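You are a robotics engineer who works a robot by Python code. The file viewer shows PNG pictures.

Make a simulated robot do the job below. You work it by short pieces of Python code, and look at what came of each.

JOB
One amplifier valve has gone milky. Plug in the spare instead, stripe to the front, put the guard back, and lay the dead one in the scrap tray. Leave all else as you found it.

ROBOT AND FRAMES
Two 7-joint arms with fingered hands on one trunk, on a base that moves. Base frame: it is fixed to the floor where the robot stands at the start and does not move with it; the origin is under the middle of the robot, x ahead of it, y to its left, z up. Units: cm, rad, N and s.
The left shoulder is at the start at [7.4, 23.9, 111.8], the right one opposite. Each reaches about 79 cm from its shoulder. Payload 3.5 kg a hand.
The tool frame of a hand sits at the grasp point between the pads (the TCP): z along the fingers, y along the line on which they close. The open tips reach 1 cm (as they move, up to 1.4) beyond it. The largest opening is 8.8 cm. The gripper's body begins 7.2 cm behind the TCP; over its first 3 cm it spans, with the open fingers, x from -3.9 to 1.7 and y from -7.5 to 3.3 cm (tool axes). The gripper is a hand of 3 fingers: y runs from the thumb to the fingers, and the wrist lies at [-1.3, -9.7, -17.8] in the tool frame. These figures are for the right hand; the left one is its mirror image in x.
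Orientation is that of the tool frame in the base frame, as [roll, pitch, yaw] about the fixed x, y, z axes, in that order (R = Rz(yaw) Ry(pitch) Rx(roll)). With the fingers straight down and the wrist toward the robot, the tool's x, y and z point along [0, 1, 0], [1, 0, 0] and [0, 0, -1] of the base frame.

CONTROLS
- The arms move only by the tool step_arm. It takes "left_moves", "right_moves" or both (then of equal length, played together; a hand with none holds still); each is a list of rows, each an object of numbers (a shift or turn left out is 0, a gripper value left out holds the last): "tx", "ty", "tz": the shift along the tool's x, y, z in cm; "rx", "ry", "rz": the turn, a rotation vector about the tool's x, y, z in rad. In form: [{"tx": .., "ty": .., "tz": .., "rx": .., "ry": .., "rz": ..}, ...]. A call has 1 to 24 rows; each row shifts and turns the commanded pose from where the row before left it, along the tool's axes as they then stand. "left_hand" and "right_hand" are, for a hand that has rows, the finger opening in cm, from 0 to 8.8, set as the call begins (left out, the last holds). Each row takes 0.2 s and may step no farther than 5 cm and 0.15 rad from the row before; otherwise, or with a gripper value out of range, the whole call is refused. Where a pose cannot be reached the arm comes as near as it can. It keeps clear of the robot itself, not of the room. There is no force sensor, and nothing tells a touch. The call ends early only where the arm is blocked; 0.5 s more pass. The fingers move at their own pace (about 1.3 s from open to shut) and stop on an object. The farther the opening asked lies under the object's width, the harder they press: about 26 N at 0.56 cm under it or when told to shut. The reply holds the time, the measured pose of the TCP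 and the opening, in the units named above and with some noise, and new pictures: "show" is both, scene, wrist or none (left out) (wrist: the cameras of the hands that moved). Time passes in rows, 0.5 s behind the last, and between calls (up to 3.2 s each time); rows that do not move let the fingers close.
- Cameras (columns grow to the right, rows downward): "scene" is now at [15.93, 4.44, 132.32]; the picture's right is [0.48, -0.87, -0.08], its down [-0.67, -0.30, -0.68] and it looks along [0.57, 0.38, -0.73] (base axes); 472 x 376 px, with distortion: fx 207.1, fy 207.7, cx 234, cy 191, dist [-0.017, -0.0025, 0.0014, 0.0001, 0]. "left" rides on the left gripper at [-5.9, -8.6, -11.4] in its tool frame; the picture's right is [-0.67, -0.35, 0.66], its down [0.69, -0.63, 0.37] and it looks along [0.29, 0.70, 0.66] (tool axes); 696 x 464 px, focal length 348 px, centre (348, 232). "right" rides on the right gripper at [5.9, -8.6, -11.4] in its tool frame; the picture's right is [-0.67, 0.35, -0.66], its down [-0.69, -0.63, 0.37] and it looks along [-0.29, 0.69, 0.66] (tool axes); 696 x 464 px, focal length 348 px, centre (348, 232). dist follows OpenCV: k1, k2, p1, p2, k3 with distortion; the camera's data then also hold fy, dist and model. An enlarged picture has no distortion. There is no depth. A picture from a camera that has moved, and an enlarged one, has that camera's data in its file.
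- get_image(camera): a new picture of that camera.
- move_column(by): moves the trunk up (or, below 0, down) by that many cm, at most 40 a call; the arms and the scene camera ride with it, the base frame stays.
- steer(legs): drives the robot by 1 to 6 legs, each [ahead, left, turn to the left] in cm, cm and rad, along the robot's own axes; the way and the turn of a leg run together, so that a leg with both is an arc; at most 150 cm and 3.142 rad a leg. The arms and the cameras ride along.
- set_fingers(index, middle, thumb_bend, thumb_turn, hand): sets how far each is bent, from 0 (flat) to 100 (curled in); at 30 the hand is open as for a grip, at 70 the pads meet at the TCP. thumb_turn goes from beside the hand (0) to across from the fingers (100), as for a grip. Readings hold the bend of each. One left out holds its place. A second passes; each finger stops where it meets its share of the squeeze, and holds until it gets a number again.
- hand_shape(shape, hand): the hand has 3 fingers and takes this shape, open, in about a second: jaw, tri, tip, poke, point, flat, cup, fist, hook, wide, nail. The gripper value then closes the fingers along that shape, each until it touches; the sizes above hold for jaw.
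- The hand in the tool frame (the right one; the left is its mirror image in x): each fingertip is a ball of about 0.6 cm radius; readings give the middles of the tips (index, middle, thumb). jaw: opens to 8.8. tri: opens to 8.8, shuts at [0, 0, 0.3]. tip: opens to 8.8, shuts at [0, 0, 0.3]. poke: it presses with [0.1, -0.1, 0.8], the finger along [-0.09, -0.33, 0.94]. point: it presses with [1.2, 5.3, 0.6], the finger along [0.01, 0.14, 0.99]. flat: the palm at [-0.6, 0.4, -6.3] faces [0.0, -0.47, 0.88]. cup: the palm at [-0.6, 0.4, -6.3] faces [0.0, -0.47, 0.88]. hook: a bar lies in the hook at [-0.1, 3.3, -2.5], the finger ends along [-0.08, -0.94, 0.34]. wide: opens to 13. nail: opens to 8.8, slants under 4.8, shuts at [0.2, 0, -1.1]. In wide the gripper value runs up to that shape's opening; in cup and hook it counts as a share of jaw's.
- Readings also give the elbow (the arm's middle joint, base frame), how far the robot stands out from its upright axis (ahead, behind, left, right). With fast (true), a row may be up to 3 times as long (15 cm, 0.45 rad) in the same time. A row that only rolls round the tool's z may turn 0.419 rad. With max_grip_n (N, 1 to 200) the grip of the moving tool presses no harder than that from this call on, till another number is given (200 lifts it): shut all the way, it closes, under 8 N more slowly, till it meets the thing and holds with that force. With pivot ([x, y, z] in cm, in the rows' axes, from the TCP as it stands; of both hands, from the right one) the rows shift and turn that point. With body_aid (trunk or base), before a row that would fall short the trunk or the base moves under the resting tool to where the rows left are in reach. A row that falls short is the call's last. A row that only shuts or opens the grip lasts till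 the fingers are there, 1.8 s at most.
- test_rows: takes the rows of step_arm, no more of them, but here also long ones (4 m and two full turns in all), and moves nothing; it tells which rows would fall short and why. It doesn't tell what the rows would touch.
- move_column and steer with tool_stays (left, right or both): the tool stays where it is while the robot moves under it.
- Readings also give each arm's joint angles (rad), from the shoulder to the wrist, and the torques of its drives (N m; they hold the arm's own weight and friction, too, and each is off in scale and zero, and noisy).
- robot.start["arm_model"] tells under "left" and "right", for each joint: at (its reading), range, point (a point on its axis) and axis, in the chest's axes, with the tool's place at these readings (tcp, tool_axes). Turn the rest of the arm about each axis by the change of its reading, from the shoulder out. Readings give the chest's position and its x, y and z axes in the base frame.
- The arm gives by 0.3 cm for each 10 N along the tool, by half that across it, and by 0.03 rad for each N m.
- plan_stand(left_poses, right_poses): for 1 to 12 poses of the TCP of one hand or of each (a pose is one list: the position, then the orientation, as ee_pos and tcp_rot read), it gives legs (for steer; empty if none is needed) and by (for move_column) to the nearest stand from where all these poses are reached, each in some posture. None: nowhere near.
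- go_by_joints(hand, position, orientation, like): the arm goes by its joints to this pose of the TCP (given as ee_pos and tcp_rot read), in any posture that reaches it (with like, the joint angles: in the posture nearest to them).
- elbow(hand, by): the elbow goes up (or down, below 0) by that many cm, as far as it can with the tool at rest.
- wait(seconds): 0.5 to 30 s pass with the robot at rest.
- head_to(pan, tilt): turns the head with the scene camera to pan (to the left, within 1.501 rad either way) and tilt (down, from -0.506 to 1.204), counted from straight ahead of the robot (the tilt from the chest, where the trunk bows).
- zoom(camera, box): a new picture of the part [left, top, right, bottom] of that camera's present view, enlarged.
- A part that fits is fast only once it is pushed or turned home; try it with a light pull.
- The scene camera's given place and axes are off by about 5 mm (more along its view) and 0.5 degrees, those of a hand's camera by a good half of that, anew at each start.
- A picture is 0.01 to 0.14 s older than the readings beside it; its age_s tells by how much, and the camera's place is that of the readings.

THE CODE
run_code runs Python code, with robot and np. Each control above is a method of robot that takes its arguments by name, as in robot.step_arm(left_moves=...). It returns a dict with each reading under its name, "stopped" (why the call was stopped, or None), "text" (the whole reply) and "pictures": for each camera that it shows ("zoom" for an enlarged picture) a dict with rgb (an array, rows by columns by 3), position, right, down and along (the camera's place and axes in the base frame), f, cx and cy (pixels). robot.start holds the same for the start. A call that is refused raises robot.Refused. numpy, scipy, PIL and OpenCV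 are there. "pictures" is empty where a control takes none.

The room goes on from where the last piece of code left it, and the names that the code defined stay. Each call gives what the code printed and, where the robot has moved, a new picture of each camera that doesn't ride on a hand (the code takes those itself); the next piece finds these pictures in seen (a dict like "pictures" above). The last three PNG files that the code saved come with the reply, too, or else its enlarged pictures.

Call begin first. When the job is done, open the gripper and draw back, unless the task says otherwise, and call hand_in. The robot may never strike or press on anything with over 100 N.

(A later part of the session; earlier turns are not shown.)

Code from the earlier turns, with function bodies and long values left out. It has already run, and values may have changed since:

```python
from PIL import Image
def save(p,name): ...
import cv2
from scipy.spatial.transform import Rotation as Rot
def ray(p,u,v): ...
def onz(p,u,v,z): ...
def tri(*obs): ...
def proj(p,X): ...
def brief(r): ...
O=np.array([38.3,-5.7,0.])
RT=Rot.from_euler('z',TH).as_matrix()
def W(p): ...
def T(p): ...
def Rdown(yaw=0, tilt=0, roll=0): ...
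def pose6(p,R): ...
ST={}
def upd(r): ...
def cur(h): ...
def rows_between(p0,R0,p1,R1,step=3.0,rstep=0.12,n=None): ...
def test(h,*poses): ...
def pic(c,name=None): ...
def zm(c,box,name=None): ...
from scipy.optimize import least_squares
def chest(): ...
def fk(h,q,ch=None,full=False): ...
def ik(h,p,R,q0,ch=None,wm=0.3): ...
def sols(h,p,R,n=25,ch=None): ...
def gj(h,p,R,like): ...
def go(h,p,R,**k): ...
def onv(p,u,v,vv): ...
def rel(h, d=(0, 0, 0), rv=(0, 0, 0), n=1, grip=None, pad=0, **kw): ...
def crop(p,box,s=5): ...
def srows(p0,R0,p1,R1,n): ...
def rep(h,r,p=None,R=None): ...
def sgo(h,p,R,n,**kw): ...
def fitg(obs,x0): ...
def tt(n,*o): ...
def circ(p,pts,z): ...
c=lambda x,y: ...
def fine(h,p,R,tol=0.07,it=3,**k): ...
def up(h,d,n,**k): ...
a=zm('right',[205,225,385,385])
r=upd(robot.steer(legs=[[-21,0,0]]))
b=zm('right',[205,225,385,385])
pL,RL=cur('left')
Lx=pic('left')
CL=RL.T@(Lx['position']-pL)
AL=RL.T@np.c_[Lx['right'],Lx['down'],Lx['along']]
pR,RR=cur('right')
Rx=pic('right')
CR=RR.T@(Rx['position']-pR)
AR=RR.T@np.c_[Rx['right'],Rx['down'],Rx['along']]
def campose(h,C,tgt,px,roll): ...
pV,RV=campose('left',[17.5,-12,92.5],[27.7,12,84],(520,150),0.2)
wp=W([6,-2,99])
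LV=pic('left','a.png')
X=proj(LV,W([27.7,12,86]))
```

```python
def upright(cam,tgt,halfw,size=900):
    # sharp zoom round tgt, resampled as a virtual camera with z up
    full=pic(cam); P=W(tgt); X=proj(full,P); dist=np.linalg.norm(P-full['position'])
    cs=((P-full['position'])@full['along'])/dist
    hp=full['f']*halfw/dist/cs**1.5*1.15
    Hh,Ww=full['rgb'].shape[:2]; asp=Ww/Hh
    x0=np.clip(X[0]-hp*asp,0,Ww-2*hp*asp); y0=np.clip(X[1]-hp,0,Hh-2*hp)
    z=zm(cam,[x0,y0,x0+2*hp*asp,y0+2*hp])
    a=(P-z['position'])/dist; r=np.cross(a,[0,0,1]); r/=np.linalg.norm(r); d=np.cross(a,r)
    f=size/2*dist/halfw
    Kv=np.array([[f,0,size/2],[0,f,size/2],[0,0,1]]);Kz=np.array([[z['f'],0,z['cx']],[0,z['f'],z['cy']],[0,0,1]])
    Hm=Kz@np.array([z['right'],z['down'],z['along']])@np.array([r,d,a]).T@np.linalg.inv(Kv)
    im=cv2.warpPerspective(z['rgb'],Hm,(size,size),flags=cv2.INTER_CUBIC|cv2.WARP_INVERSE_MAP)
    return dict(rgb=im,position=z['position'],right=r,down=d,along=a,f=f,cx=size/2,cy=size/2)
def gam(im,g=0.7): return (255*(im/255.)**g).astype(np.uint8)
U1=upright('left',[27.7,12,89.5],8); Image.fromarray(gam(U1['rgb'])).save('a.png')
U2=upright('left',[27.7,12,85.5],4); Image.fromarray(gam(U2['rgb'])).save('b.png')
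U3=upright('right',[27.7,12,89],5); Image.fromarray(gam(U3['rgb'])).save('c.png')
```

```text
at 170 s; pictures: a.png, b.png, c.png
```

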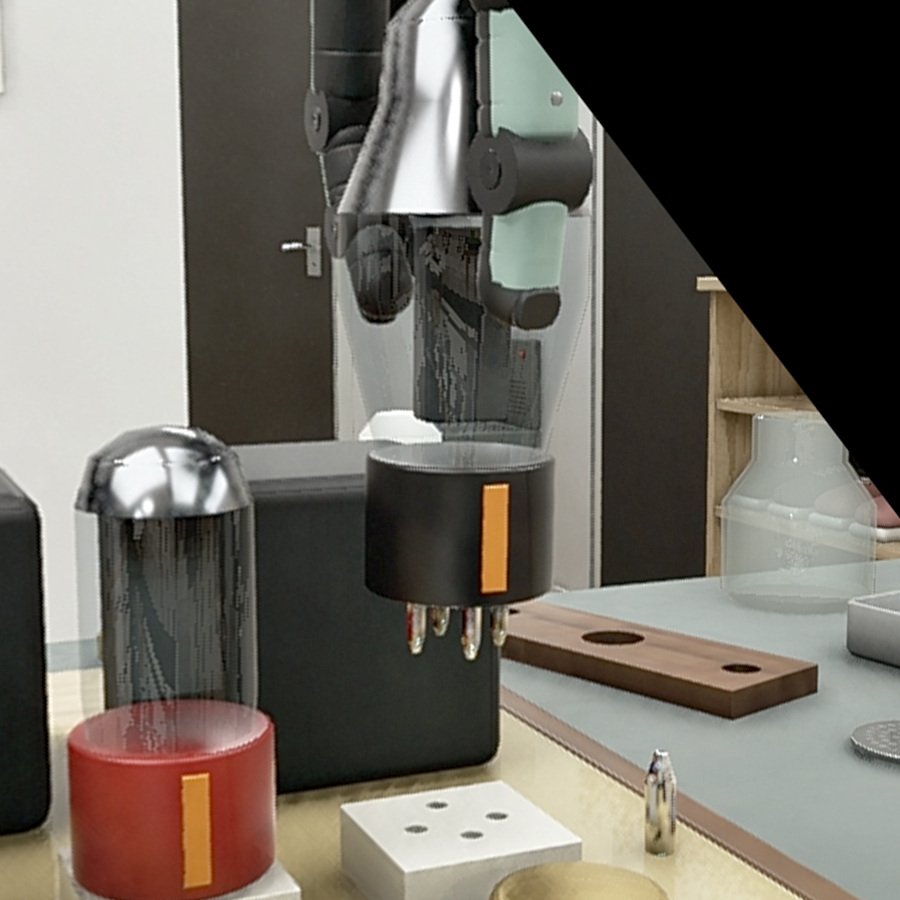

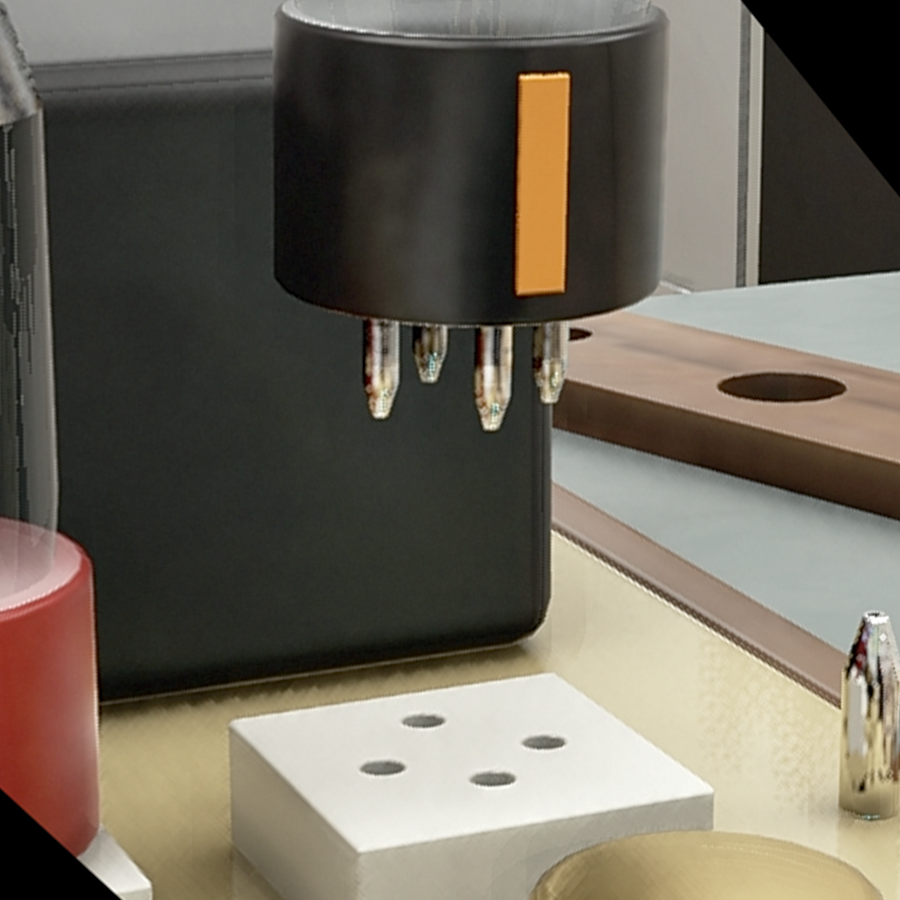

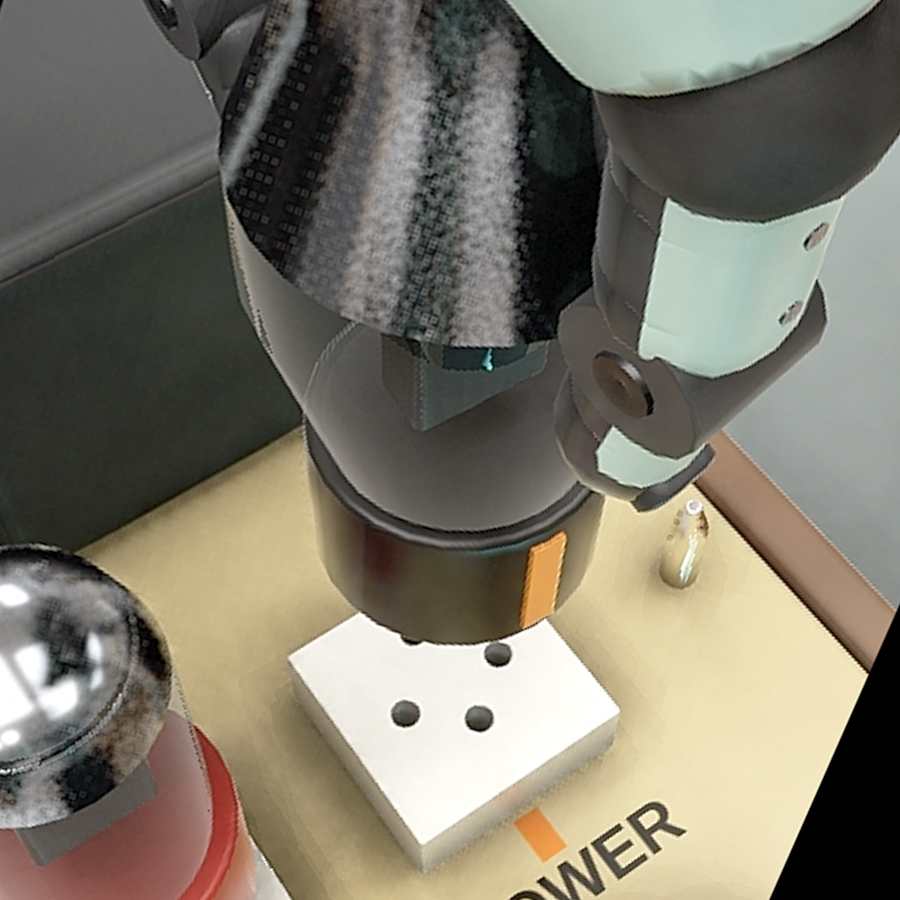

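```python
SC=np.array([27.74,11.98,83.0])
HO=dict(f=(0,-0.65),l=(-0.8,0),b=(0,0.97),r=(0.8,0))
SM={**{k:np.array([*v,0]) for k,v in HO.items()},'BL':np.array([-1.68,1.68,0]),'BR':np.array([1.68,1.68,0]),'FR':np.array([1.68,-1.68,0]),'FL':np.array([-1.68,-1.68,0])}
def shifted(p,d): q=dict(p); q['position']=p['position']+RT@d; return q
def calib(p,pts):
    def f(d): return np.r_[np.concatenate([proj(shifted(p,d),W(SC+SM[k]))-uv for k,uv in pts.items()]),d*3]
    s=least_squares(f,np.zeros(3)); print('cam shift',s.x,'res',s.fun[:-3].round(1)); return s.x
dL=calib(U2,dict(f=(492,779),l=(382,768),b=(423,721),r=(544,742),BL=(230,721),BR=(553,673),FR=(713,793),FL=(358,852)))
dR=calib(U3,dict(f=(479,719),l=(405,713),r=(497,653),BL=(289,658),FL=(423,844),FR=(620,711)))
ang=np.linspace(0,2*np.pi,721)
def projN(p,P):
    q=P-p['position']; z=q@p['along']; return np.c_[p['cx']+p['f']*(q@p['right'])/z,p['cy']+p['f']*(q@p['down'])/z]
def VW(x,P): return O+((SC+x[:3]+np.atleast_2d(P)@Rot.from_rotvec(x[3:6]).as_matrix().T)@RT.T)
def ringres(p,x,r,h,pts):
    C=projN(p,VW(x,np.c_[r*np.cos(ang),r*np.sin(ang),np.full_like(ang,h)]))
    out=[]
    for uv in pts:
        i=np.argmin(np.linalg.norm(C[:-1]-uv,axis=1)); t=C[i+1]-C[i-1 if i else -2]; t/=np.linalg.norm(t); e=uv-C[i]; out.append(e[0]*t[1]-e[1]*t[0])
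    return np.array(out)
def resid(x):
    L,rb,rs,s0,s1,rbel,hbel=x[6:]
    a,b,cc=shifted(U2,dL),shifted(U3,dR),shifted(U1,dL); o=[]
    for k,uv in dict(l=(379,417),b=(430,381),f=(491,429),r=(550,402)).items(): o.append(projN(a,VW(x,[*HO[k],-L]))[0]-uv)
    o+= [projN(a,VW(x,[0,-rs,s1]))[0]-(544,73),projN(a,VW(x,[0,-rs,s0]))[0]-(540,294),projN(b,VW(x,[0,-rs,s1]))[0]-(548,539),projN(b,VW(x,[0,-rs,s0]))[0]-(537,621)]
    o.append(ringres(a,x,rb,0,np.array([(330,310),(400,323),(470,326),(550,321),(620,308)])))
    o.append(ringres(b,x,rb,0,np.array([(325,575),(360,613),(420,638),(470,644),(520,632),(570,595)])))
    o.append(ringres(b,x,rbel,hbel,np.array([(220,150),(228,200),(262,255),(330,310),(400,338),(480,348),(550,343)])))
    C=projN(cc,VW(x,np.c_[rbel*np.cos(ang),rbel*np.sin(ang),np.full_like(ang,hbel)])); o.append(2*np.array([C[:,0].min()-339,C[:,0].max()-591,C[C[:,0].argmin(),1]-213]))
    C=projN(a,VW(x,np.c_[rb*np.cos(ang),rb*np.sin(ang),np.full_like(ang,0.1)])); o.append(np.array([C[:,0].min()-275,C[:,0].max()-662])*0.5)
    return np.concatenate(o)
s=least_squares(resid,np.array([0,0,4,0,0,0,1.2,1.68,1.72,0.2,2.1,2.23,6.4]))
print(s.x[:3],np.degrees(s.x[3:6]),s.x[6:]); print(s.fun.round(1))
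J=s.jac; print('sd',np.sqrt(np.diag(np.linalg.inv(J.T@J)))*1.5*np.array([1,1,1,57,57,57]+[1]*7))
xv=s.x.copy()
```

```text
cam shift [-0.04  0.12  0.35] res [ 0.2  0.6 -0.1 -0.1 -0.   0.2 -0.5  1.3 -1.3  0.2  0.8  1.8  0.6 -1.1  0.3 -2.5]
cam shift [ 0.01  0.   -0.02] res [ 0.2 -0.5  0.6  0.6  1.3  1.4 -0.5 -0.7 -1.3 -0.4 -0.3 -0.4]
[0.21 0.39 3.6 ] [ 4.05 -0.62 -5.96] [0.47 1.66 1.96 1.15 3.02 2.18 7.38]
[  3.   -0.3   6.8  -3.5  -1.3   3.2   2.2   0.6   2.9  -1.1   1.3   1.5   0.2   3.3  -1.9  -5.1 -12.9  13.1  19.1   7.1 -22.9  -0.5   4.4   8.7
   4.6   0.3  -6.8   2.7   0.3   1.    0.2  -0.7  -0.9  -3.6   0.9   1.4   2.7   3.9  -3.6]
sd [0.01 0.03 0.02 0.19 0.1  0.3  0.01 0.01 0.02 0.03 0.03 0.01 0.02]
at 170 s; pictures: none, as the robot has not moved
```

```python
def ringres(p,x,r,h,pts):
    cT=T(p['position'])-SC-x[:3]; a0=np.arctan2(cT[1],cT[0]); an=a0+np.linspace(-1.75,1.75,701)
    C=projN(p,VW(x,np.c_[r*np.cos(an),r*np.sin(an),np.full_like(an,h)]))
    out=[]
    for uv in pts:
        i=1+np.argmin(np.linalg.norm(C[1:-1]-uv,axis=1)); t=C[i+1]-C[i-1]; t/=np.linalg.norm(t); e=uv-C[i]; out.append(e[0]*t[1]-e[1]*t[0])
    return np.array(out)
s=least_squares(resid,np.array([0,0,4,0,0,0,1.2,1.68,1.72,0.2,2.1,2.23,6.4]))
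print(s.x[:3],np.degrees(s.x[3:6]),s.x[6:]); print(s.fun.round(1))
J=s.jac; print('sd',np.sqrt(np.diag(np.linalg.inv(J.T@J)))*1.5*np.array([1,1,1,57,57,57]+[1]*7))
xv=s.x.copy(); print('tip centre',T(VW(xv,[0,0,-xv[6]])[0])-SC)
```

```text
[0.07 0.07 4.44] [ 2.39  0.09 -3.47] [1.23 1.69 1.74 0.26 2.1  2.16 6.53]
[ 0.7 -0.4 -0.2 -0.8 -0.3  1.  -0.4  0.2  1.9 -1.   0.1  0.6 -0.8  2.6 -1.9 -2.  -1.1 -1.8 -0.6  1.3  2.  -1.7 -0.3  2.7  0.2 -0.6 -0.8  0.4 -0.2
  1.6  1.1  0.2  0.1 -2.1  1.4  0.2 -0.  -0.5  0.2]
sd [0.01 0.02 0.01 0.16 0.1  0.33 0.01 0.01 0.02 0.02 0.01 0.01 0.01]
tip centre [0.07 0.12 3.22]
at 170 s; pictures: none, as the robot has not moved
```

```python
def correct(x,tipz,n=6,gain=1.0,off=(0,0)):
    # rigid move of the right hand that brings the valve upright with its pin tips tipz over the socket
    p,R=cur('right'); L=xv[6]
    tip=VW(x,[0,0,-L])[0]; dRm=Rot.from_rotvec(-gain*RT@x[3:6]).as_matrix()
    goal=W(SC+[off[0],off[1],tipz])
    p1=goal+dRm@(p-tip); R1=dRm@R
    print('move',RT.T@(p1-p))
    r=upd(robot.step_arm(right_moves=srows(p,R,p1,R1,n)+[dict(tx=0.)])); rep('right',r,p1,R1); print('  tq',r['right_joint torques'])
correct(xv,0.6,n=8)
U1=upright('left',[27.7,12,87.5],7); Image.fromarray(gam(U1['rgb'])).save('a.png')
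U2=upright('left',[27.7,12,84.5],3.5); Image.fromarray(gam(U2['rgb'])).save('b.png')
U3=upright('right',[27.7,12,86.5],4.5); Image.fromarray(gam(U3['rgb'])).save('c.png')
```

```text
move [-0.09  0.14 -2.63]
right t 171.5 at [27.71 12.51 90.15] err [ 0.18  0.12 -0.04] rot [0.006, 0.003, -0.004] open 3.01 
  tq [12.81, 4.14, 8.41, 0.45, -0.33, 0.03, -0.02]
at 172 s; pictures: scene, a.png, b.png, c.png
```

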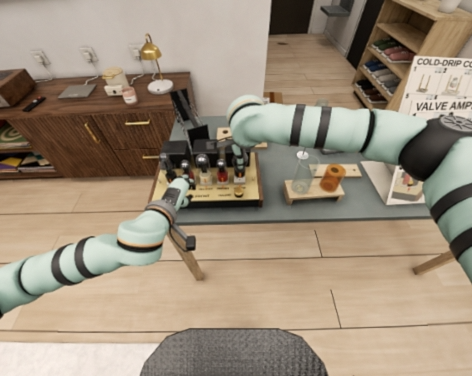

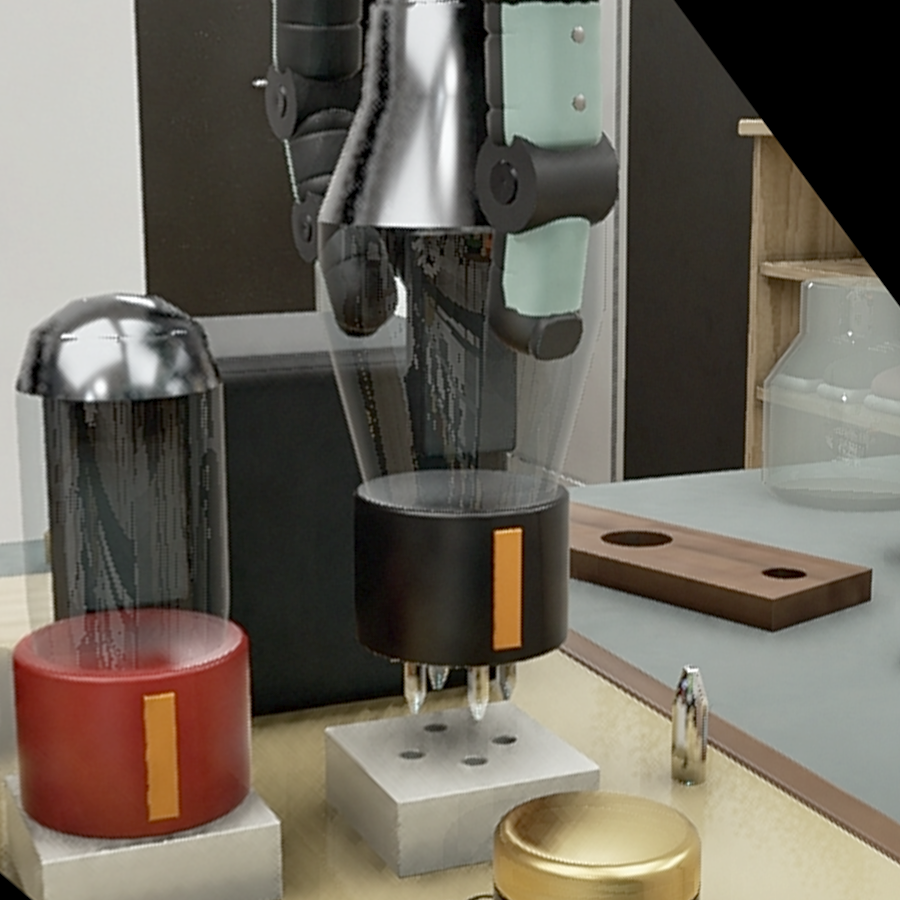

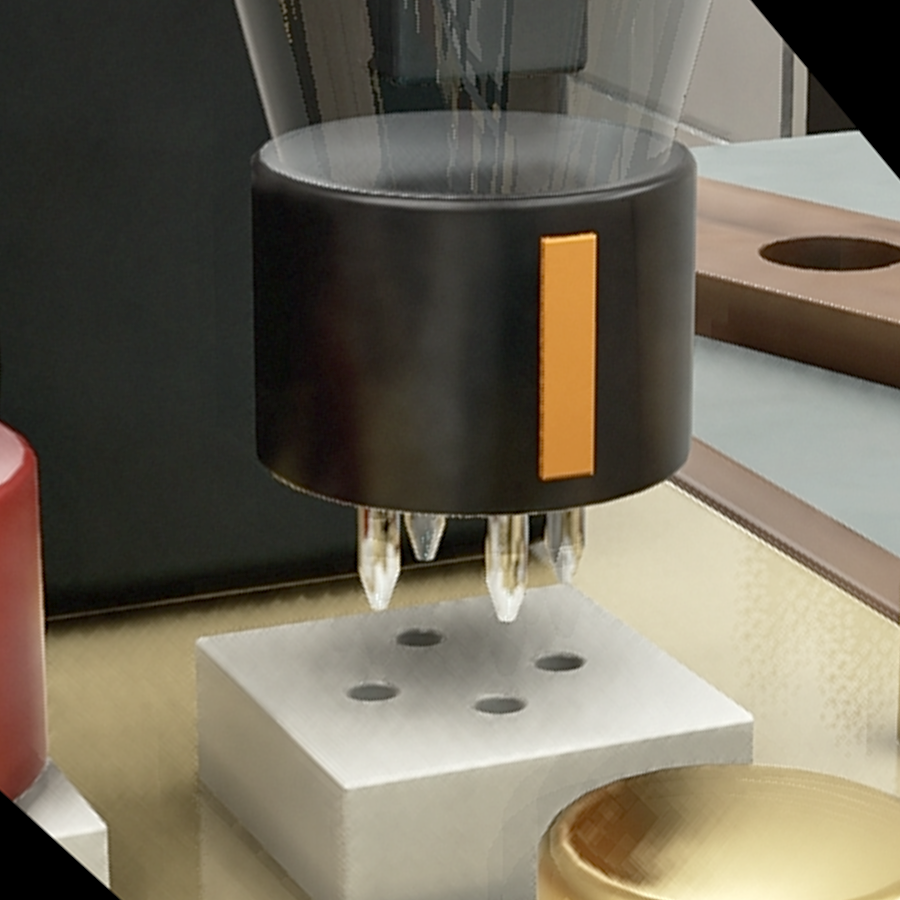

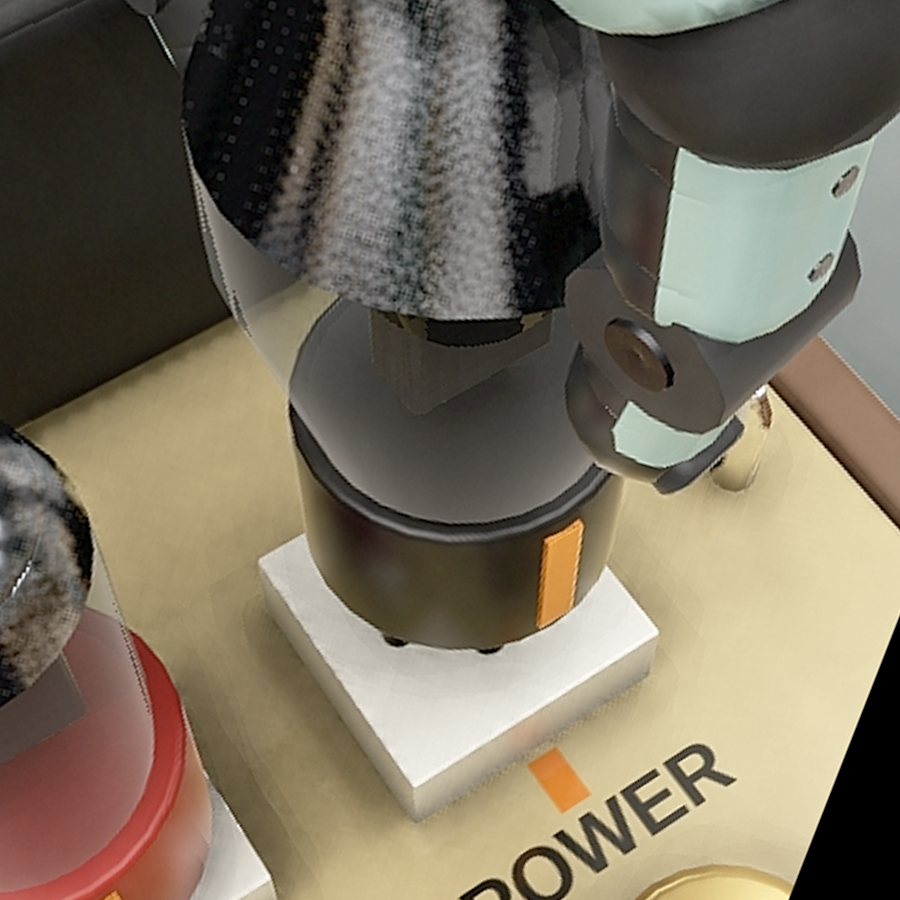

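```python
def fitv(sockL,sockR,tips,strL,strR,rimL,rimR,belR,belL=None,x0=None):
    dL=calib(U2,sockL); dR=calib(U3,sockR)
    L,rb,rs,s0,s1,rbel,hbel=xv[6:]
    a,b,cc=shifted(U2,dL),shifted(U3,dR),shifted(U1,dL)
    def f(x):
        o=[projN(a,VW(x,[*HO[k],-L]))[0]-uv for k,uv in tips.items()]
        o+=[projN(a,VW(x,[0,-rs,s1]))[0]-strL[0],projN(a,VW(x,[0,-rs,s0]))[0]-strL[1],projN(b,VW(x,[0,-rs,s1]))[0]-strR[0],projN(b,VW(x,[0,-rs,s0]))[0]-strR[1]]
        o+=[ringres(a,x,rb,0,np.array(rimL)),ringres(b,x,rb,0,np.array(rimR)),ringres(b,x,rbel,hbel,np.array(belR))]
        if belL is not None:
            C=projN(cc,VW(x,np.c_[rbel*np.cos(ang),rbel*np.sin(ang),np.full_like(ang,hbel)])); o.append(2*np.array([C[:,0].min()-belL]))
        return np.concatenate(o)
    s=least_squares(f,np.array(x0 or [0,0,1.8,0,0,0.])); print('base',s.x[:3],'rot',np.degrees(s.x[3:6]),'tip',T(VW(s.x,[0,0,-L])[0])-SC); print(s.fun.round(1)); return s.x
x2=fitv(dict(f=(499,706),l=(372,692),b=(419,638),r=(559,662),BL=(197,639),FR=(752,716),FL=(344,790)),
        dict(BL=(259,560),FL=(414,787),FR=(659,632)),
        dict(l=(379,608),b=(425,558),f=(506,620),r=(566,582)),[(569,235),(567,477)],[(565,528),(555,619)],
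        [(300,490),(380,508),(450,513),(520,513),(600,503),(660,486)],[(315,565),(350,610),(410,640),(465,649),(520,638),(580,603)],
        [(183,110),(192,165),(235,232),(310,284),(390,311),(470,319),(550,313)],319)
```

```text
cam shift [-0.05  0.09  0.37] res [-0.2 -0.6 -0.  -0.   0.2  0.5 -1.2  1.8 -1.2 -0.5  1.2  3.5  1.  -4.5]
cam shift [-0.07 -0.06 -0.08] res [-0.5  0.4  0.3 -0.7  0.2  0.4]
base [0.1  0.1  1.88] rot [ 0.17 -0.11  0.06] tip [0.1  0.1  0.65]
[ 0.2 -0.   1.  -0.8  0.4  0.6 -0.8 -0.9  0.7 -1.3  0.3  0.9 -0.7  2.6 -0.4 -2.4 -0.7  0.8  1.8  0.8  0.3 -1.8 -0.1 -0.1  1.9  0.2  1.  -1.4  0.3
 -1.4 -1.3  0.7  1.2  0.9 -2.9 -0.3]
at 172 s; pictures: none, as the robot has not moved
```

```python
up('right',(-0.1,-0.1,-0.5),3)
U2=upright('left',[27.7,12,84.5],3.5); Image.fromarray(gam(U2['rgb'])).save('b.png')
U3=upright('right',[27.7,12,86.5],4.5); Image.fromarray(gam(U3['rgb'])).save('c.png')
```

```text
right t 172.3 at [27.5  12.43 89.73] open 3.01 
   tq [12.6, 4.21, 8.58, 0.26, -0.35, 0.03, -0.08]
at 172 s; pictures: scene, b.png, c.png
```

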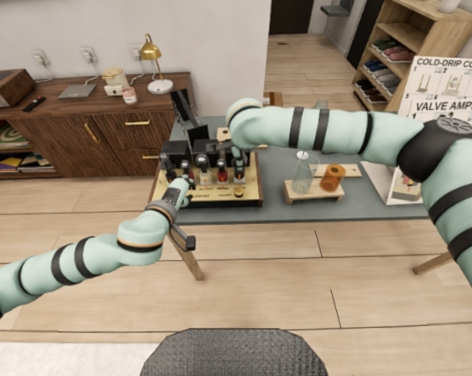

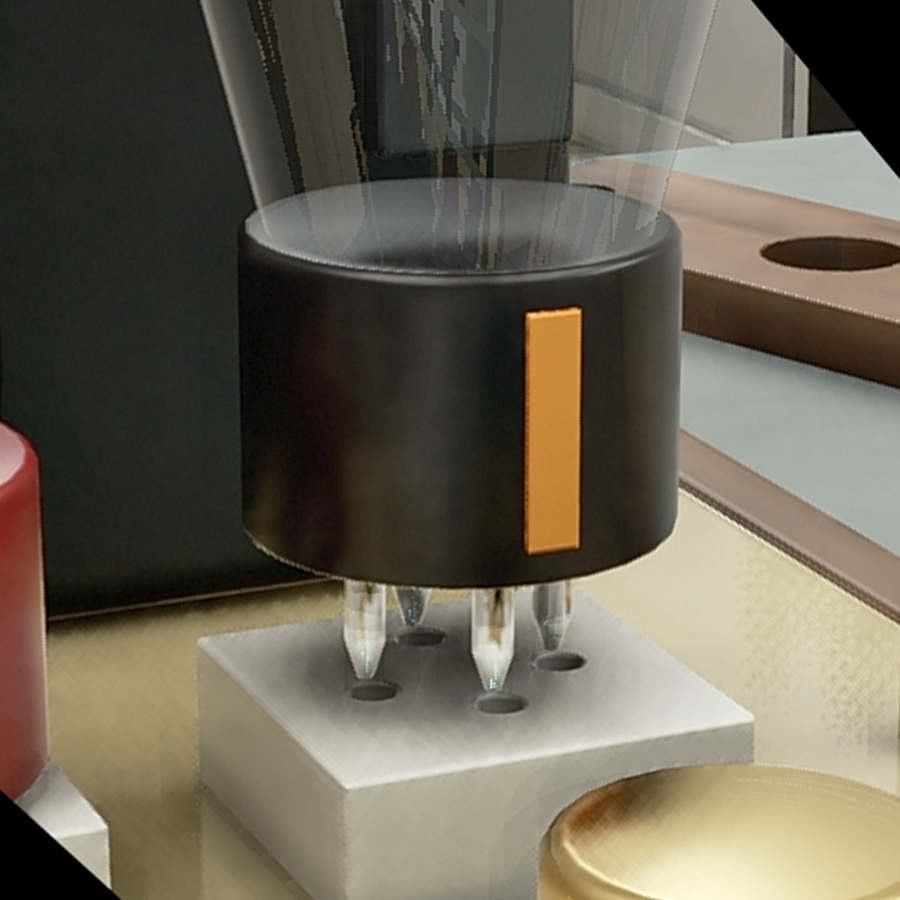

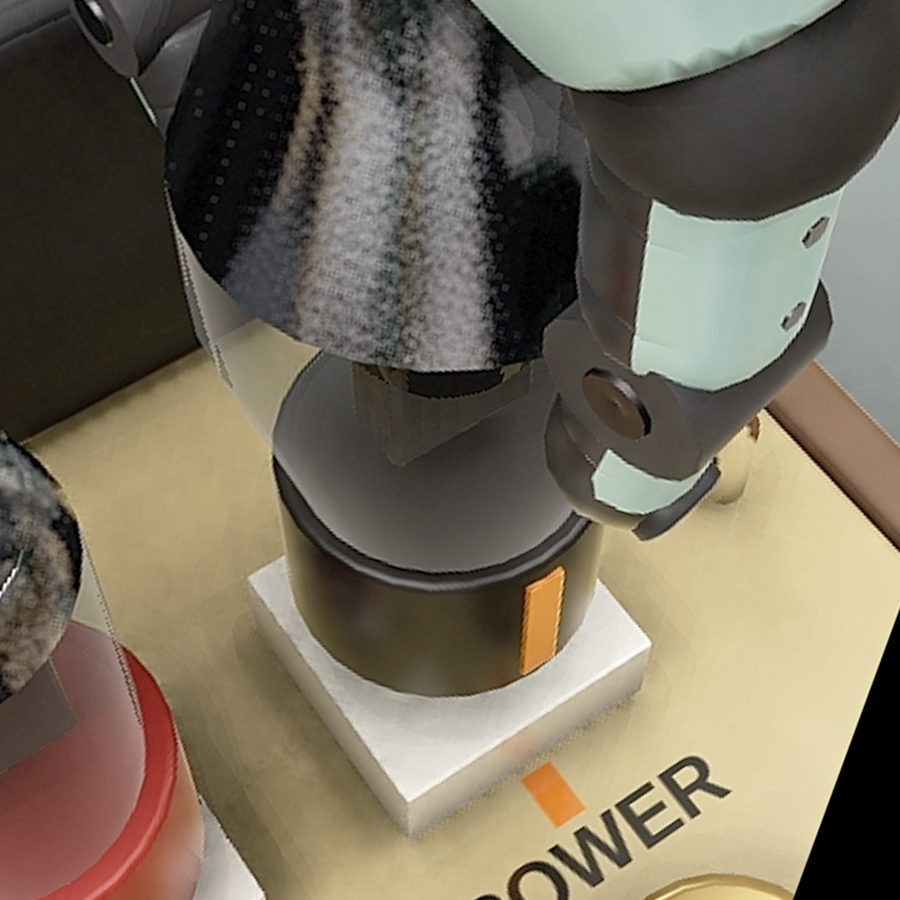

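```python
up('right',(0.04,-0.02,-0.5),4)
U2=upright('left',[27.7,12,84.5],3.5); Image.fromarray(gam(U2['rgb'])).save('b.png')
```

```text
right t 173.5 at [27.69 12.43 89.33] open 3.02 
   tq [11.29, 4.55, 6.92, 0.18, -0.05, 0.02, -0.14]
at 174 s; pictures: scene, b.png
```

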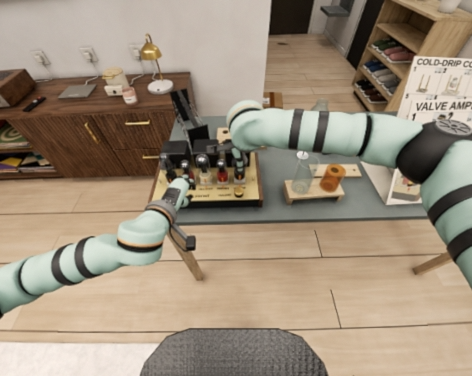

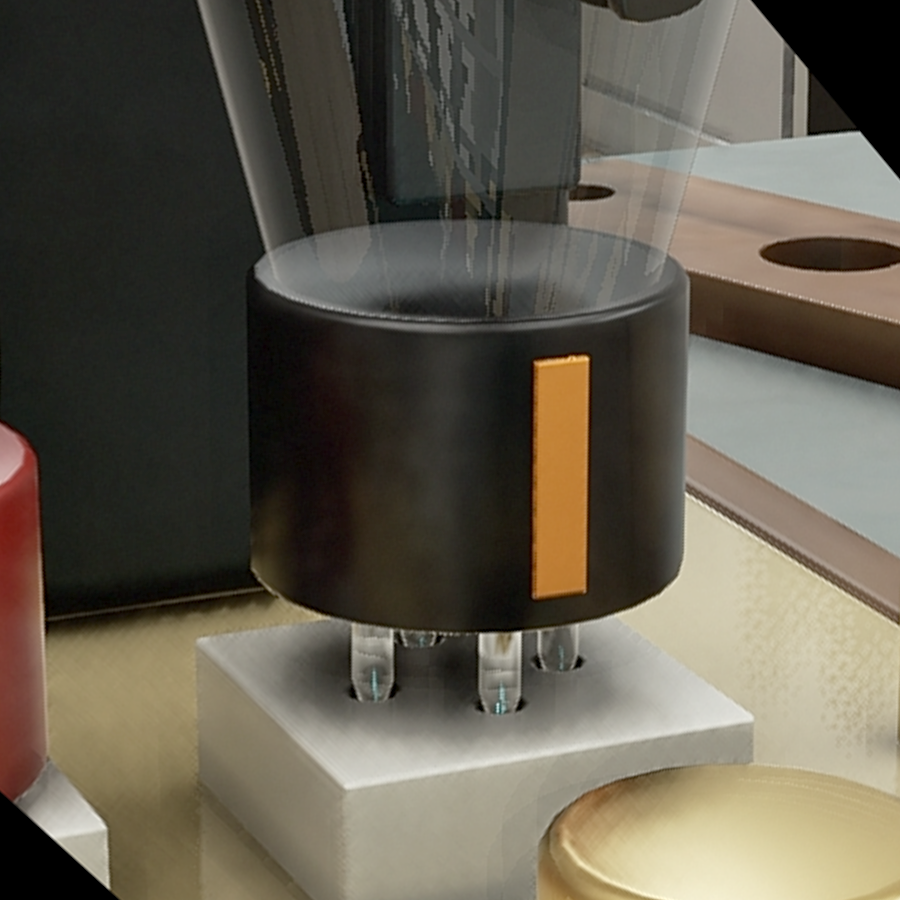

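```python
up('right',(0,0,-0.5),4); print(ST['right_fingertips'])
U2=upright('left',[27.7,12,86],5,600); Image.fromarray(gam(U2['rgb'])).save('a.png')
up('right',(0,0,-0.5),4); print(ST['right_fingertips'])
U2=upright('left',[27.7,12,86],5,600); Image.fromarray(gam(U2['rgb'])).save('b.png')
```

```text
right t 174.4 at [27.56 12.59 89.05] open 3.03 
   tq [11.29, 3.93, 6.27, 0.12, -0.02, 0.0, -0.05]
[[0.47, 1.91, 0.39], [-1.0, 1.9, 0.41], [-0.13, -2.97, 0.3]]
right t 175.4 at [27.36 12.35 88.73] open 3.06 
   tq [8.28, 3.66, 3.29, -0.02, 0.28, 0.06, -0.15]
[[0.47, 1.91, 0.39], [-1.07, 1.86, 0.25], [-0.13, -2.97, 0.3]]
at 175 s; pictures: scene, a.png, b.png
```

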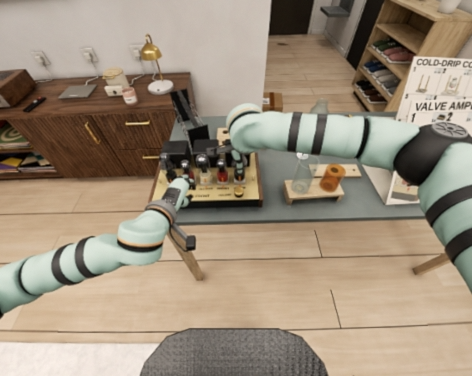

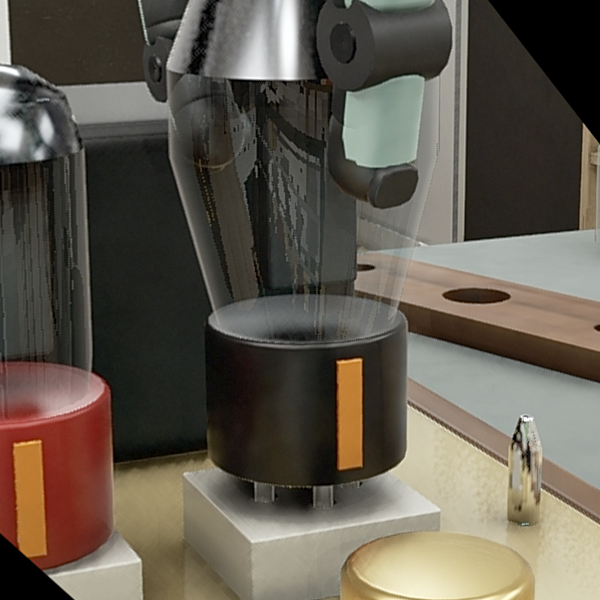

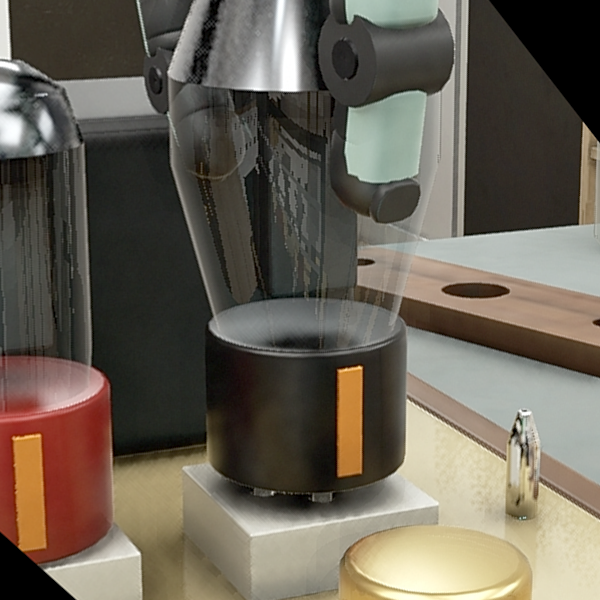

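```python
up('right',(0,0,-0.35),3); print(ST['right_fingertips'])
U2=upright('left',[27.7,12,84.5],3.5,600); Image.fromarray(gam(U2['rgb'])).save('a.png')
up('right',(0,0,-0.3),3); print(ST['right_fingertips'])
U2=upright('left',[27.7,12,84.5],3.5,600); Image.fromarray(gam(U2['rgb'])).save('b.png')
```

```text
right t 176.5 at [27.52 12.42 88.41] open 3.18 
   tq [8.45, 3.67, 3.28, -0.05, 0.18, 0.0, -0.12]
[[0.59, 1.75, 0.28], [-1.04, 1.77, 0.32], [-0.14, -3.06, 0.29]]
right t 177.3 at [27.53 12.42 88.4 ] open 3.14 
   tq [5.93, 3.0, 1.38, -0.05, 0.65, 0.1, -0.14]
[[0.59, 1.75, 0.28], [-1.04, 1.77, 0.32], [-0.14, -3.06, 0.29]]
at 177 s; pictures: scene, a.png, b.png
```

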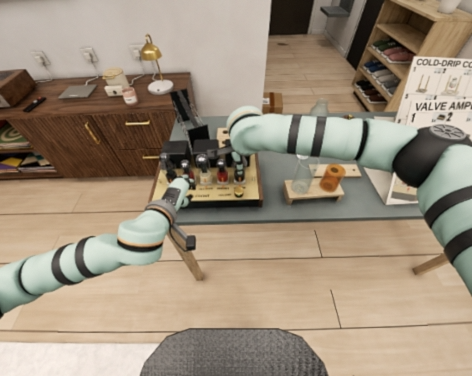

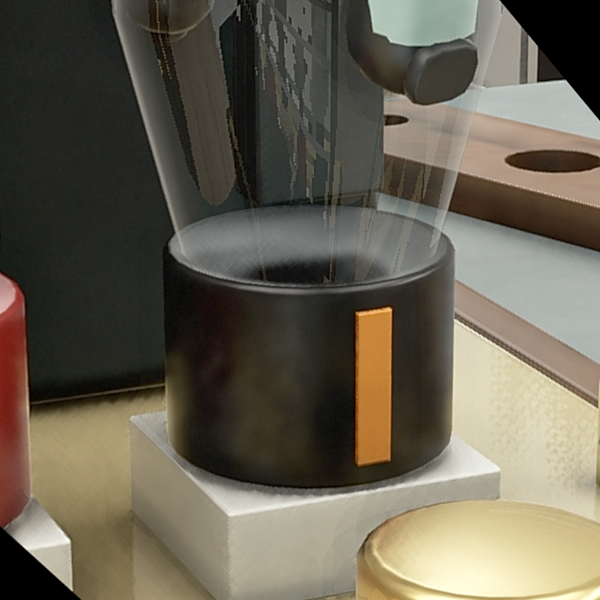

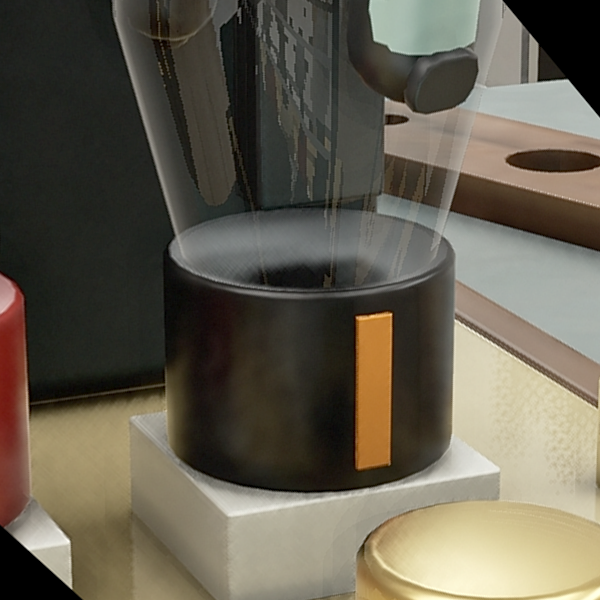

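```python
def stripe_box(U,x0,x1):
    im=U['rgb'].astype(int); m=(im[...,0]>150)&(im[...,0]-im[...,2]>100)&(im[...,0]-im[...,1]>45); m[:,:x0]=0;m[:,x1:]=0
    n,lab,st,cen=cv2.connectedComponentsWithStats(m.astype(np.uint8)); i=1+np.argmax(st[1:,4]); return st[i],cen[i]
def gap():
    U=upright('left',[27.7,12,84.5],3.5,900); st,cen=stripe_box(U,480,650)
    im=U['rgb'].astype(float).mean(2)
    print('stripe',st,cen); return U
U2=gap()
up('right',(0,0,-0.2),3)
U2b=gap(); Image.fromarray(gam(U2b['rgb'])).save('b.png')
```

```text
stripe [ 535  469   52  220 9643] [561.68 571.82]
right t 178.0 at [27.53 12.42 88.38] open 3.13 
   tq [5.39, 2.1, 0.73, 0.59, 0.87, 0.25, -0.11]
stripe [  534   469    51   234 10541] [559.27 581.82]
at 178 s; pictures: scene, b.png
```

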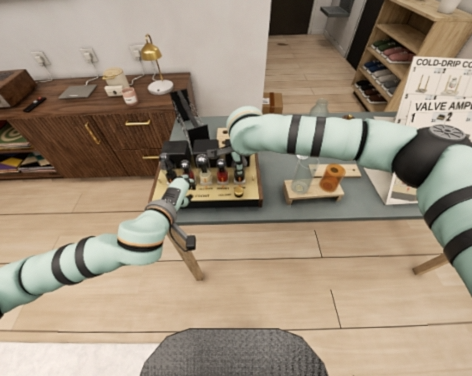

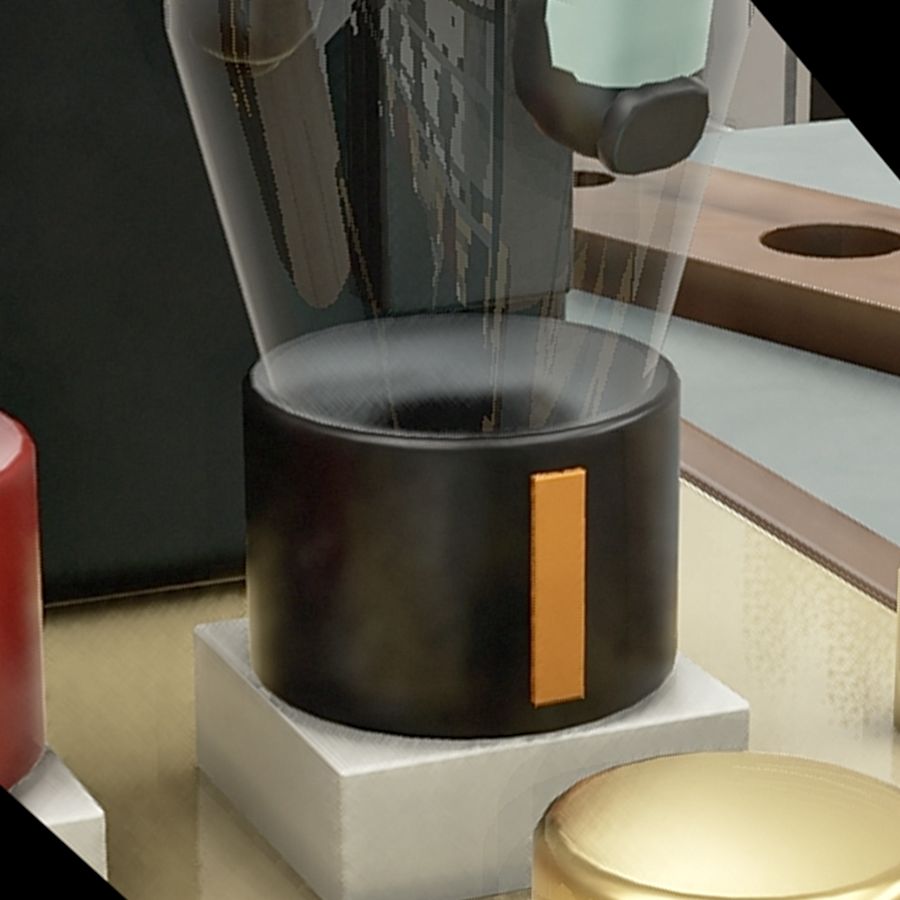

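```python
up('right',(0,0,0.55),3)
up('right',(0,0,0.3),3)
up('right',(0,0,0.12),2)
U2b=gap(); Image.fromarray(gam(U2b['rgb'])).save('b.png')
```

```text
right t 179.0 at [27.55 12.4  88.45] open 3.14 
   tq [9.49, 2.73, 4.83, 1.18, 0.42, 0.27, -0.07]
right t 179.8 at [27.42 12.31 88.28] open 3.14 
   tq [12.46, 3.47, 7.56, 0.76, 0.05, 0.24, 0.02]
right t 180.4 at [27.4  12.34 88.33] open 3.14 
   tq [13.13, 3.73, 8.76, 0.86, -0.32, 0.21, 0.04]
stripe [  520   469    53   235 10995] [548.15 584.43]
at 180 s; pictures: scene, b.png
```

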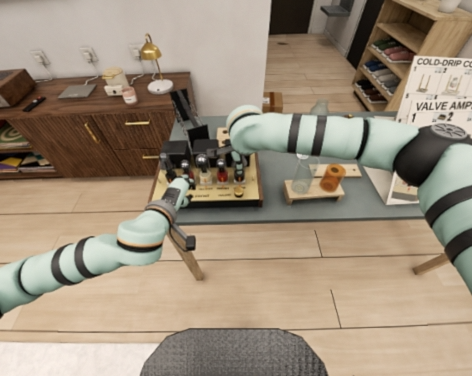

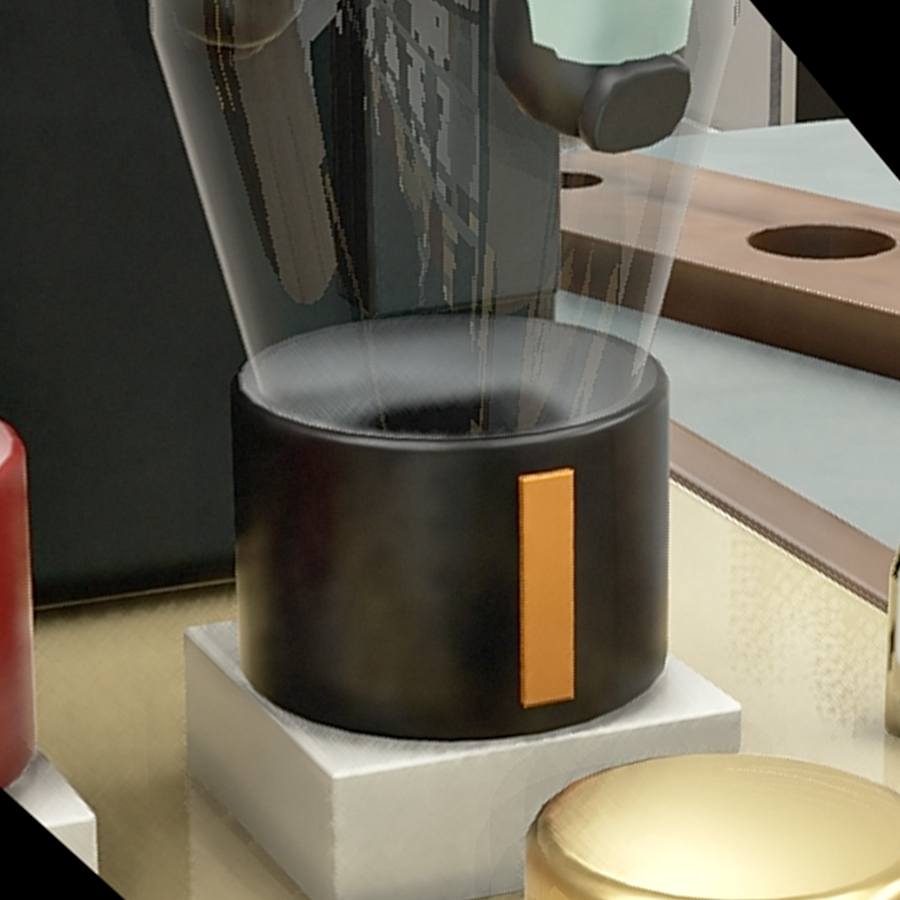

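```python
up('right',(0,0,0.15),2)
U2b=gap(); Image.fromarray(gam(U2b['rgb'])[300:,:]).save('a.png')
up('right',(0,0,-0.85),4)
up('right',(0,0,0.5),3)
r=upd(robot.step_arm(right_moves=[dict(tx=0.)]*5,right_hand=6.2)); rep('right',r)
up('right',(0,0,4),5); up('right',(0,0,8),5)
U2b=gap(); Image.fromarray(gam(U2b['rgb'])[300:,:]).save('b.png')
pic('left','c.png')
```

```text
right t 181.0 at [27.51 12.4  88.33] open 3.09 
   tq [14.68, 3.71, 10.35, 0.13, -0.5, 0.12, 0.01]
stripe [  517   467    53   233 10274] [544.46 575.92]
right t 182.0 at [27.51 12.27 88.28] open 3.15 
   tq [7.7, 2.27, 2.74, -0.08, 0.58, 0.3, -0.05]
right t 182.8 at [27.54 12.28 88.33] open 3.15 
   tq [11.12, 2.91, 6.09, 0.12, -0.01, 0.17, -0.01]
right t 185.1 at [27.47 12.2  88.07] open 6.24 
right t 186.5 at [27.5  12.32 92.11] open 6.31 
   tq [12.6, 4.48, 8.06, -0.22, -0.26, 0.03, -0.03]
right t 187.9 at [ 27.51  12.27 100.15] open 6.31 
   tq [12.59, 4.04, 7.89, -0.93, -0.26, 0.04, -0.09]
stripe [  516   468    54   235 11058] [544.1 583.3]
at 188 s; pictures: scene, a.png, b.png, c.png
```

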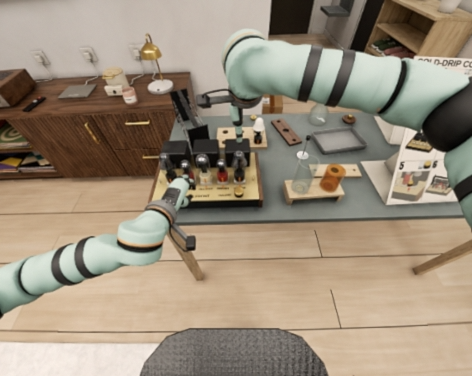

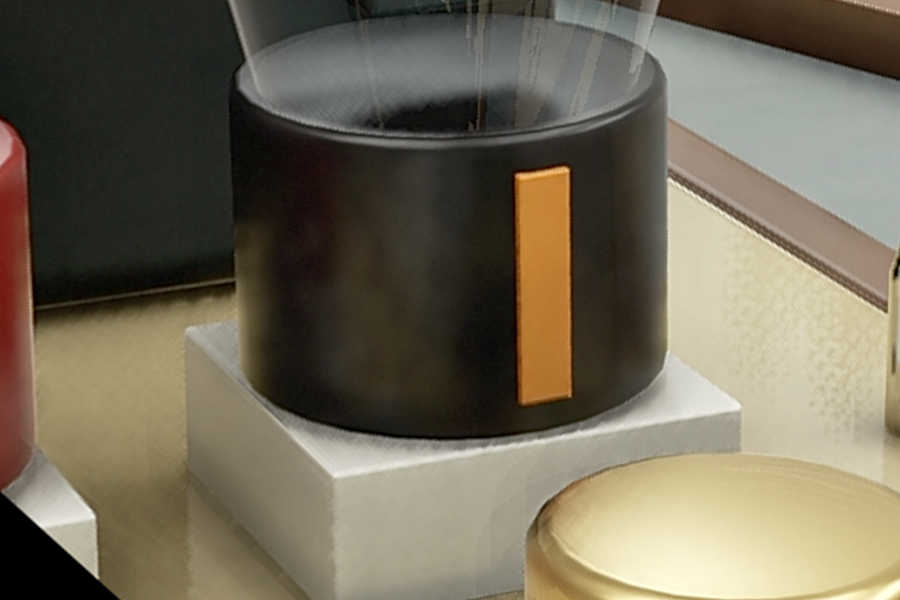

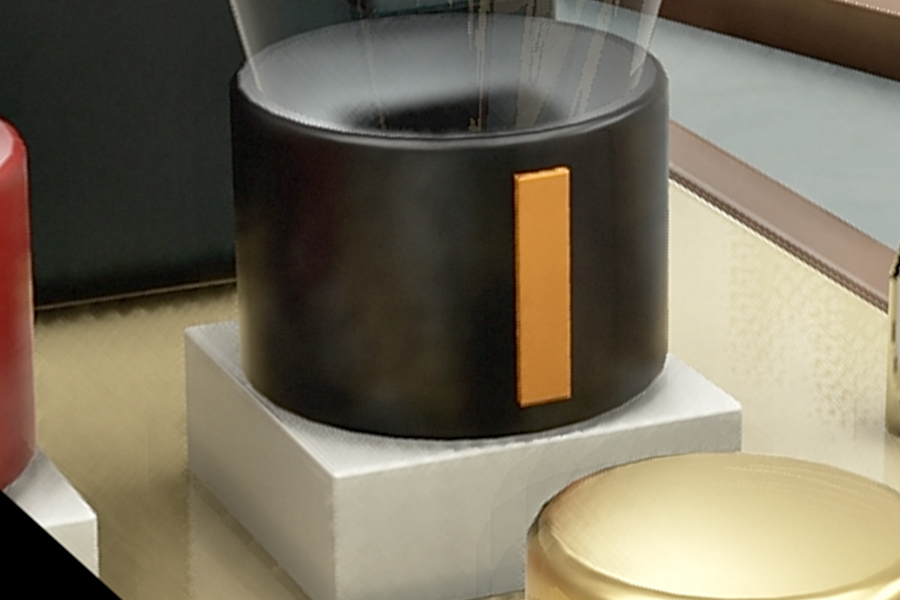

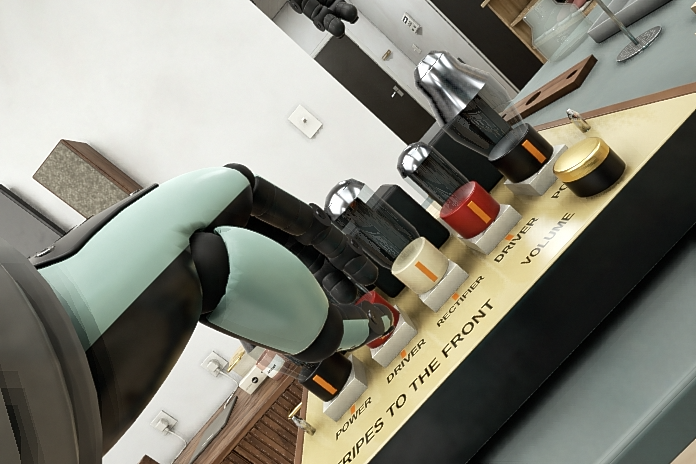

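```python
p,R=cur('left')
w1=W([12,2,97]); w2=W([0,14,104]); Rg=Rdown(yaw=np.radians(-50))
test('left',(w1,R),(w2,Rg))
```

```text
3 rows: every row is in reach
left fingertips at the last pose, as now bent (base frame): [[36.2, 8.6, 103.8], [35.1, 9.4, 103.8], [34.4, 7.0, 103.8]]
at 188 s; pictures: scene
```

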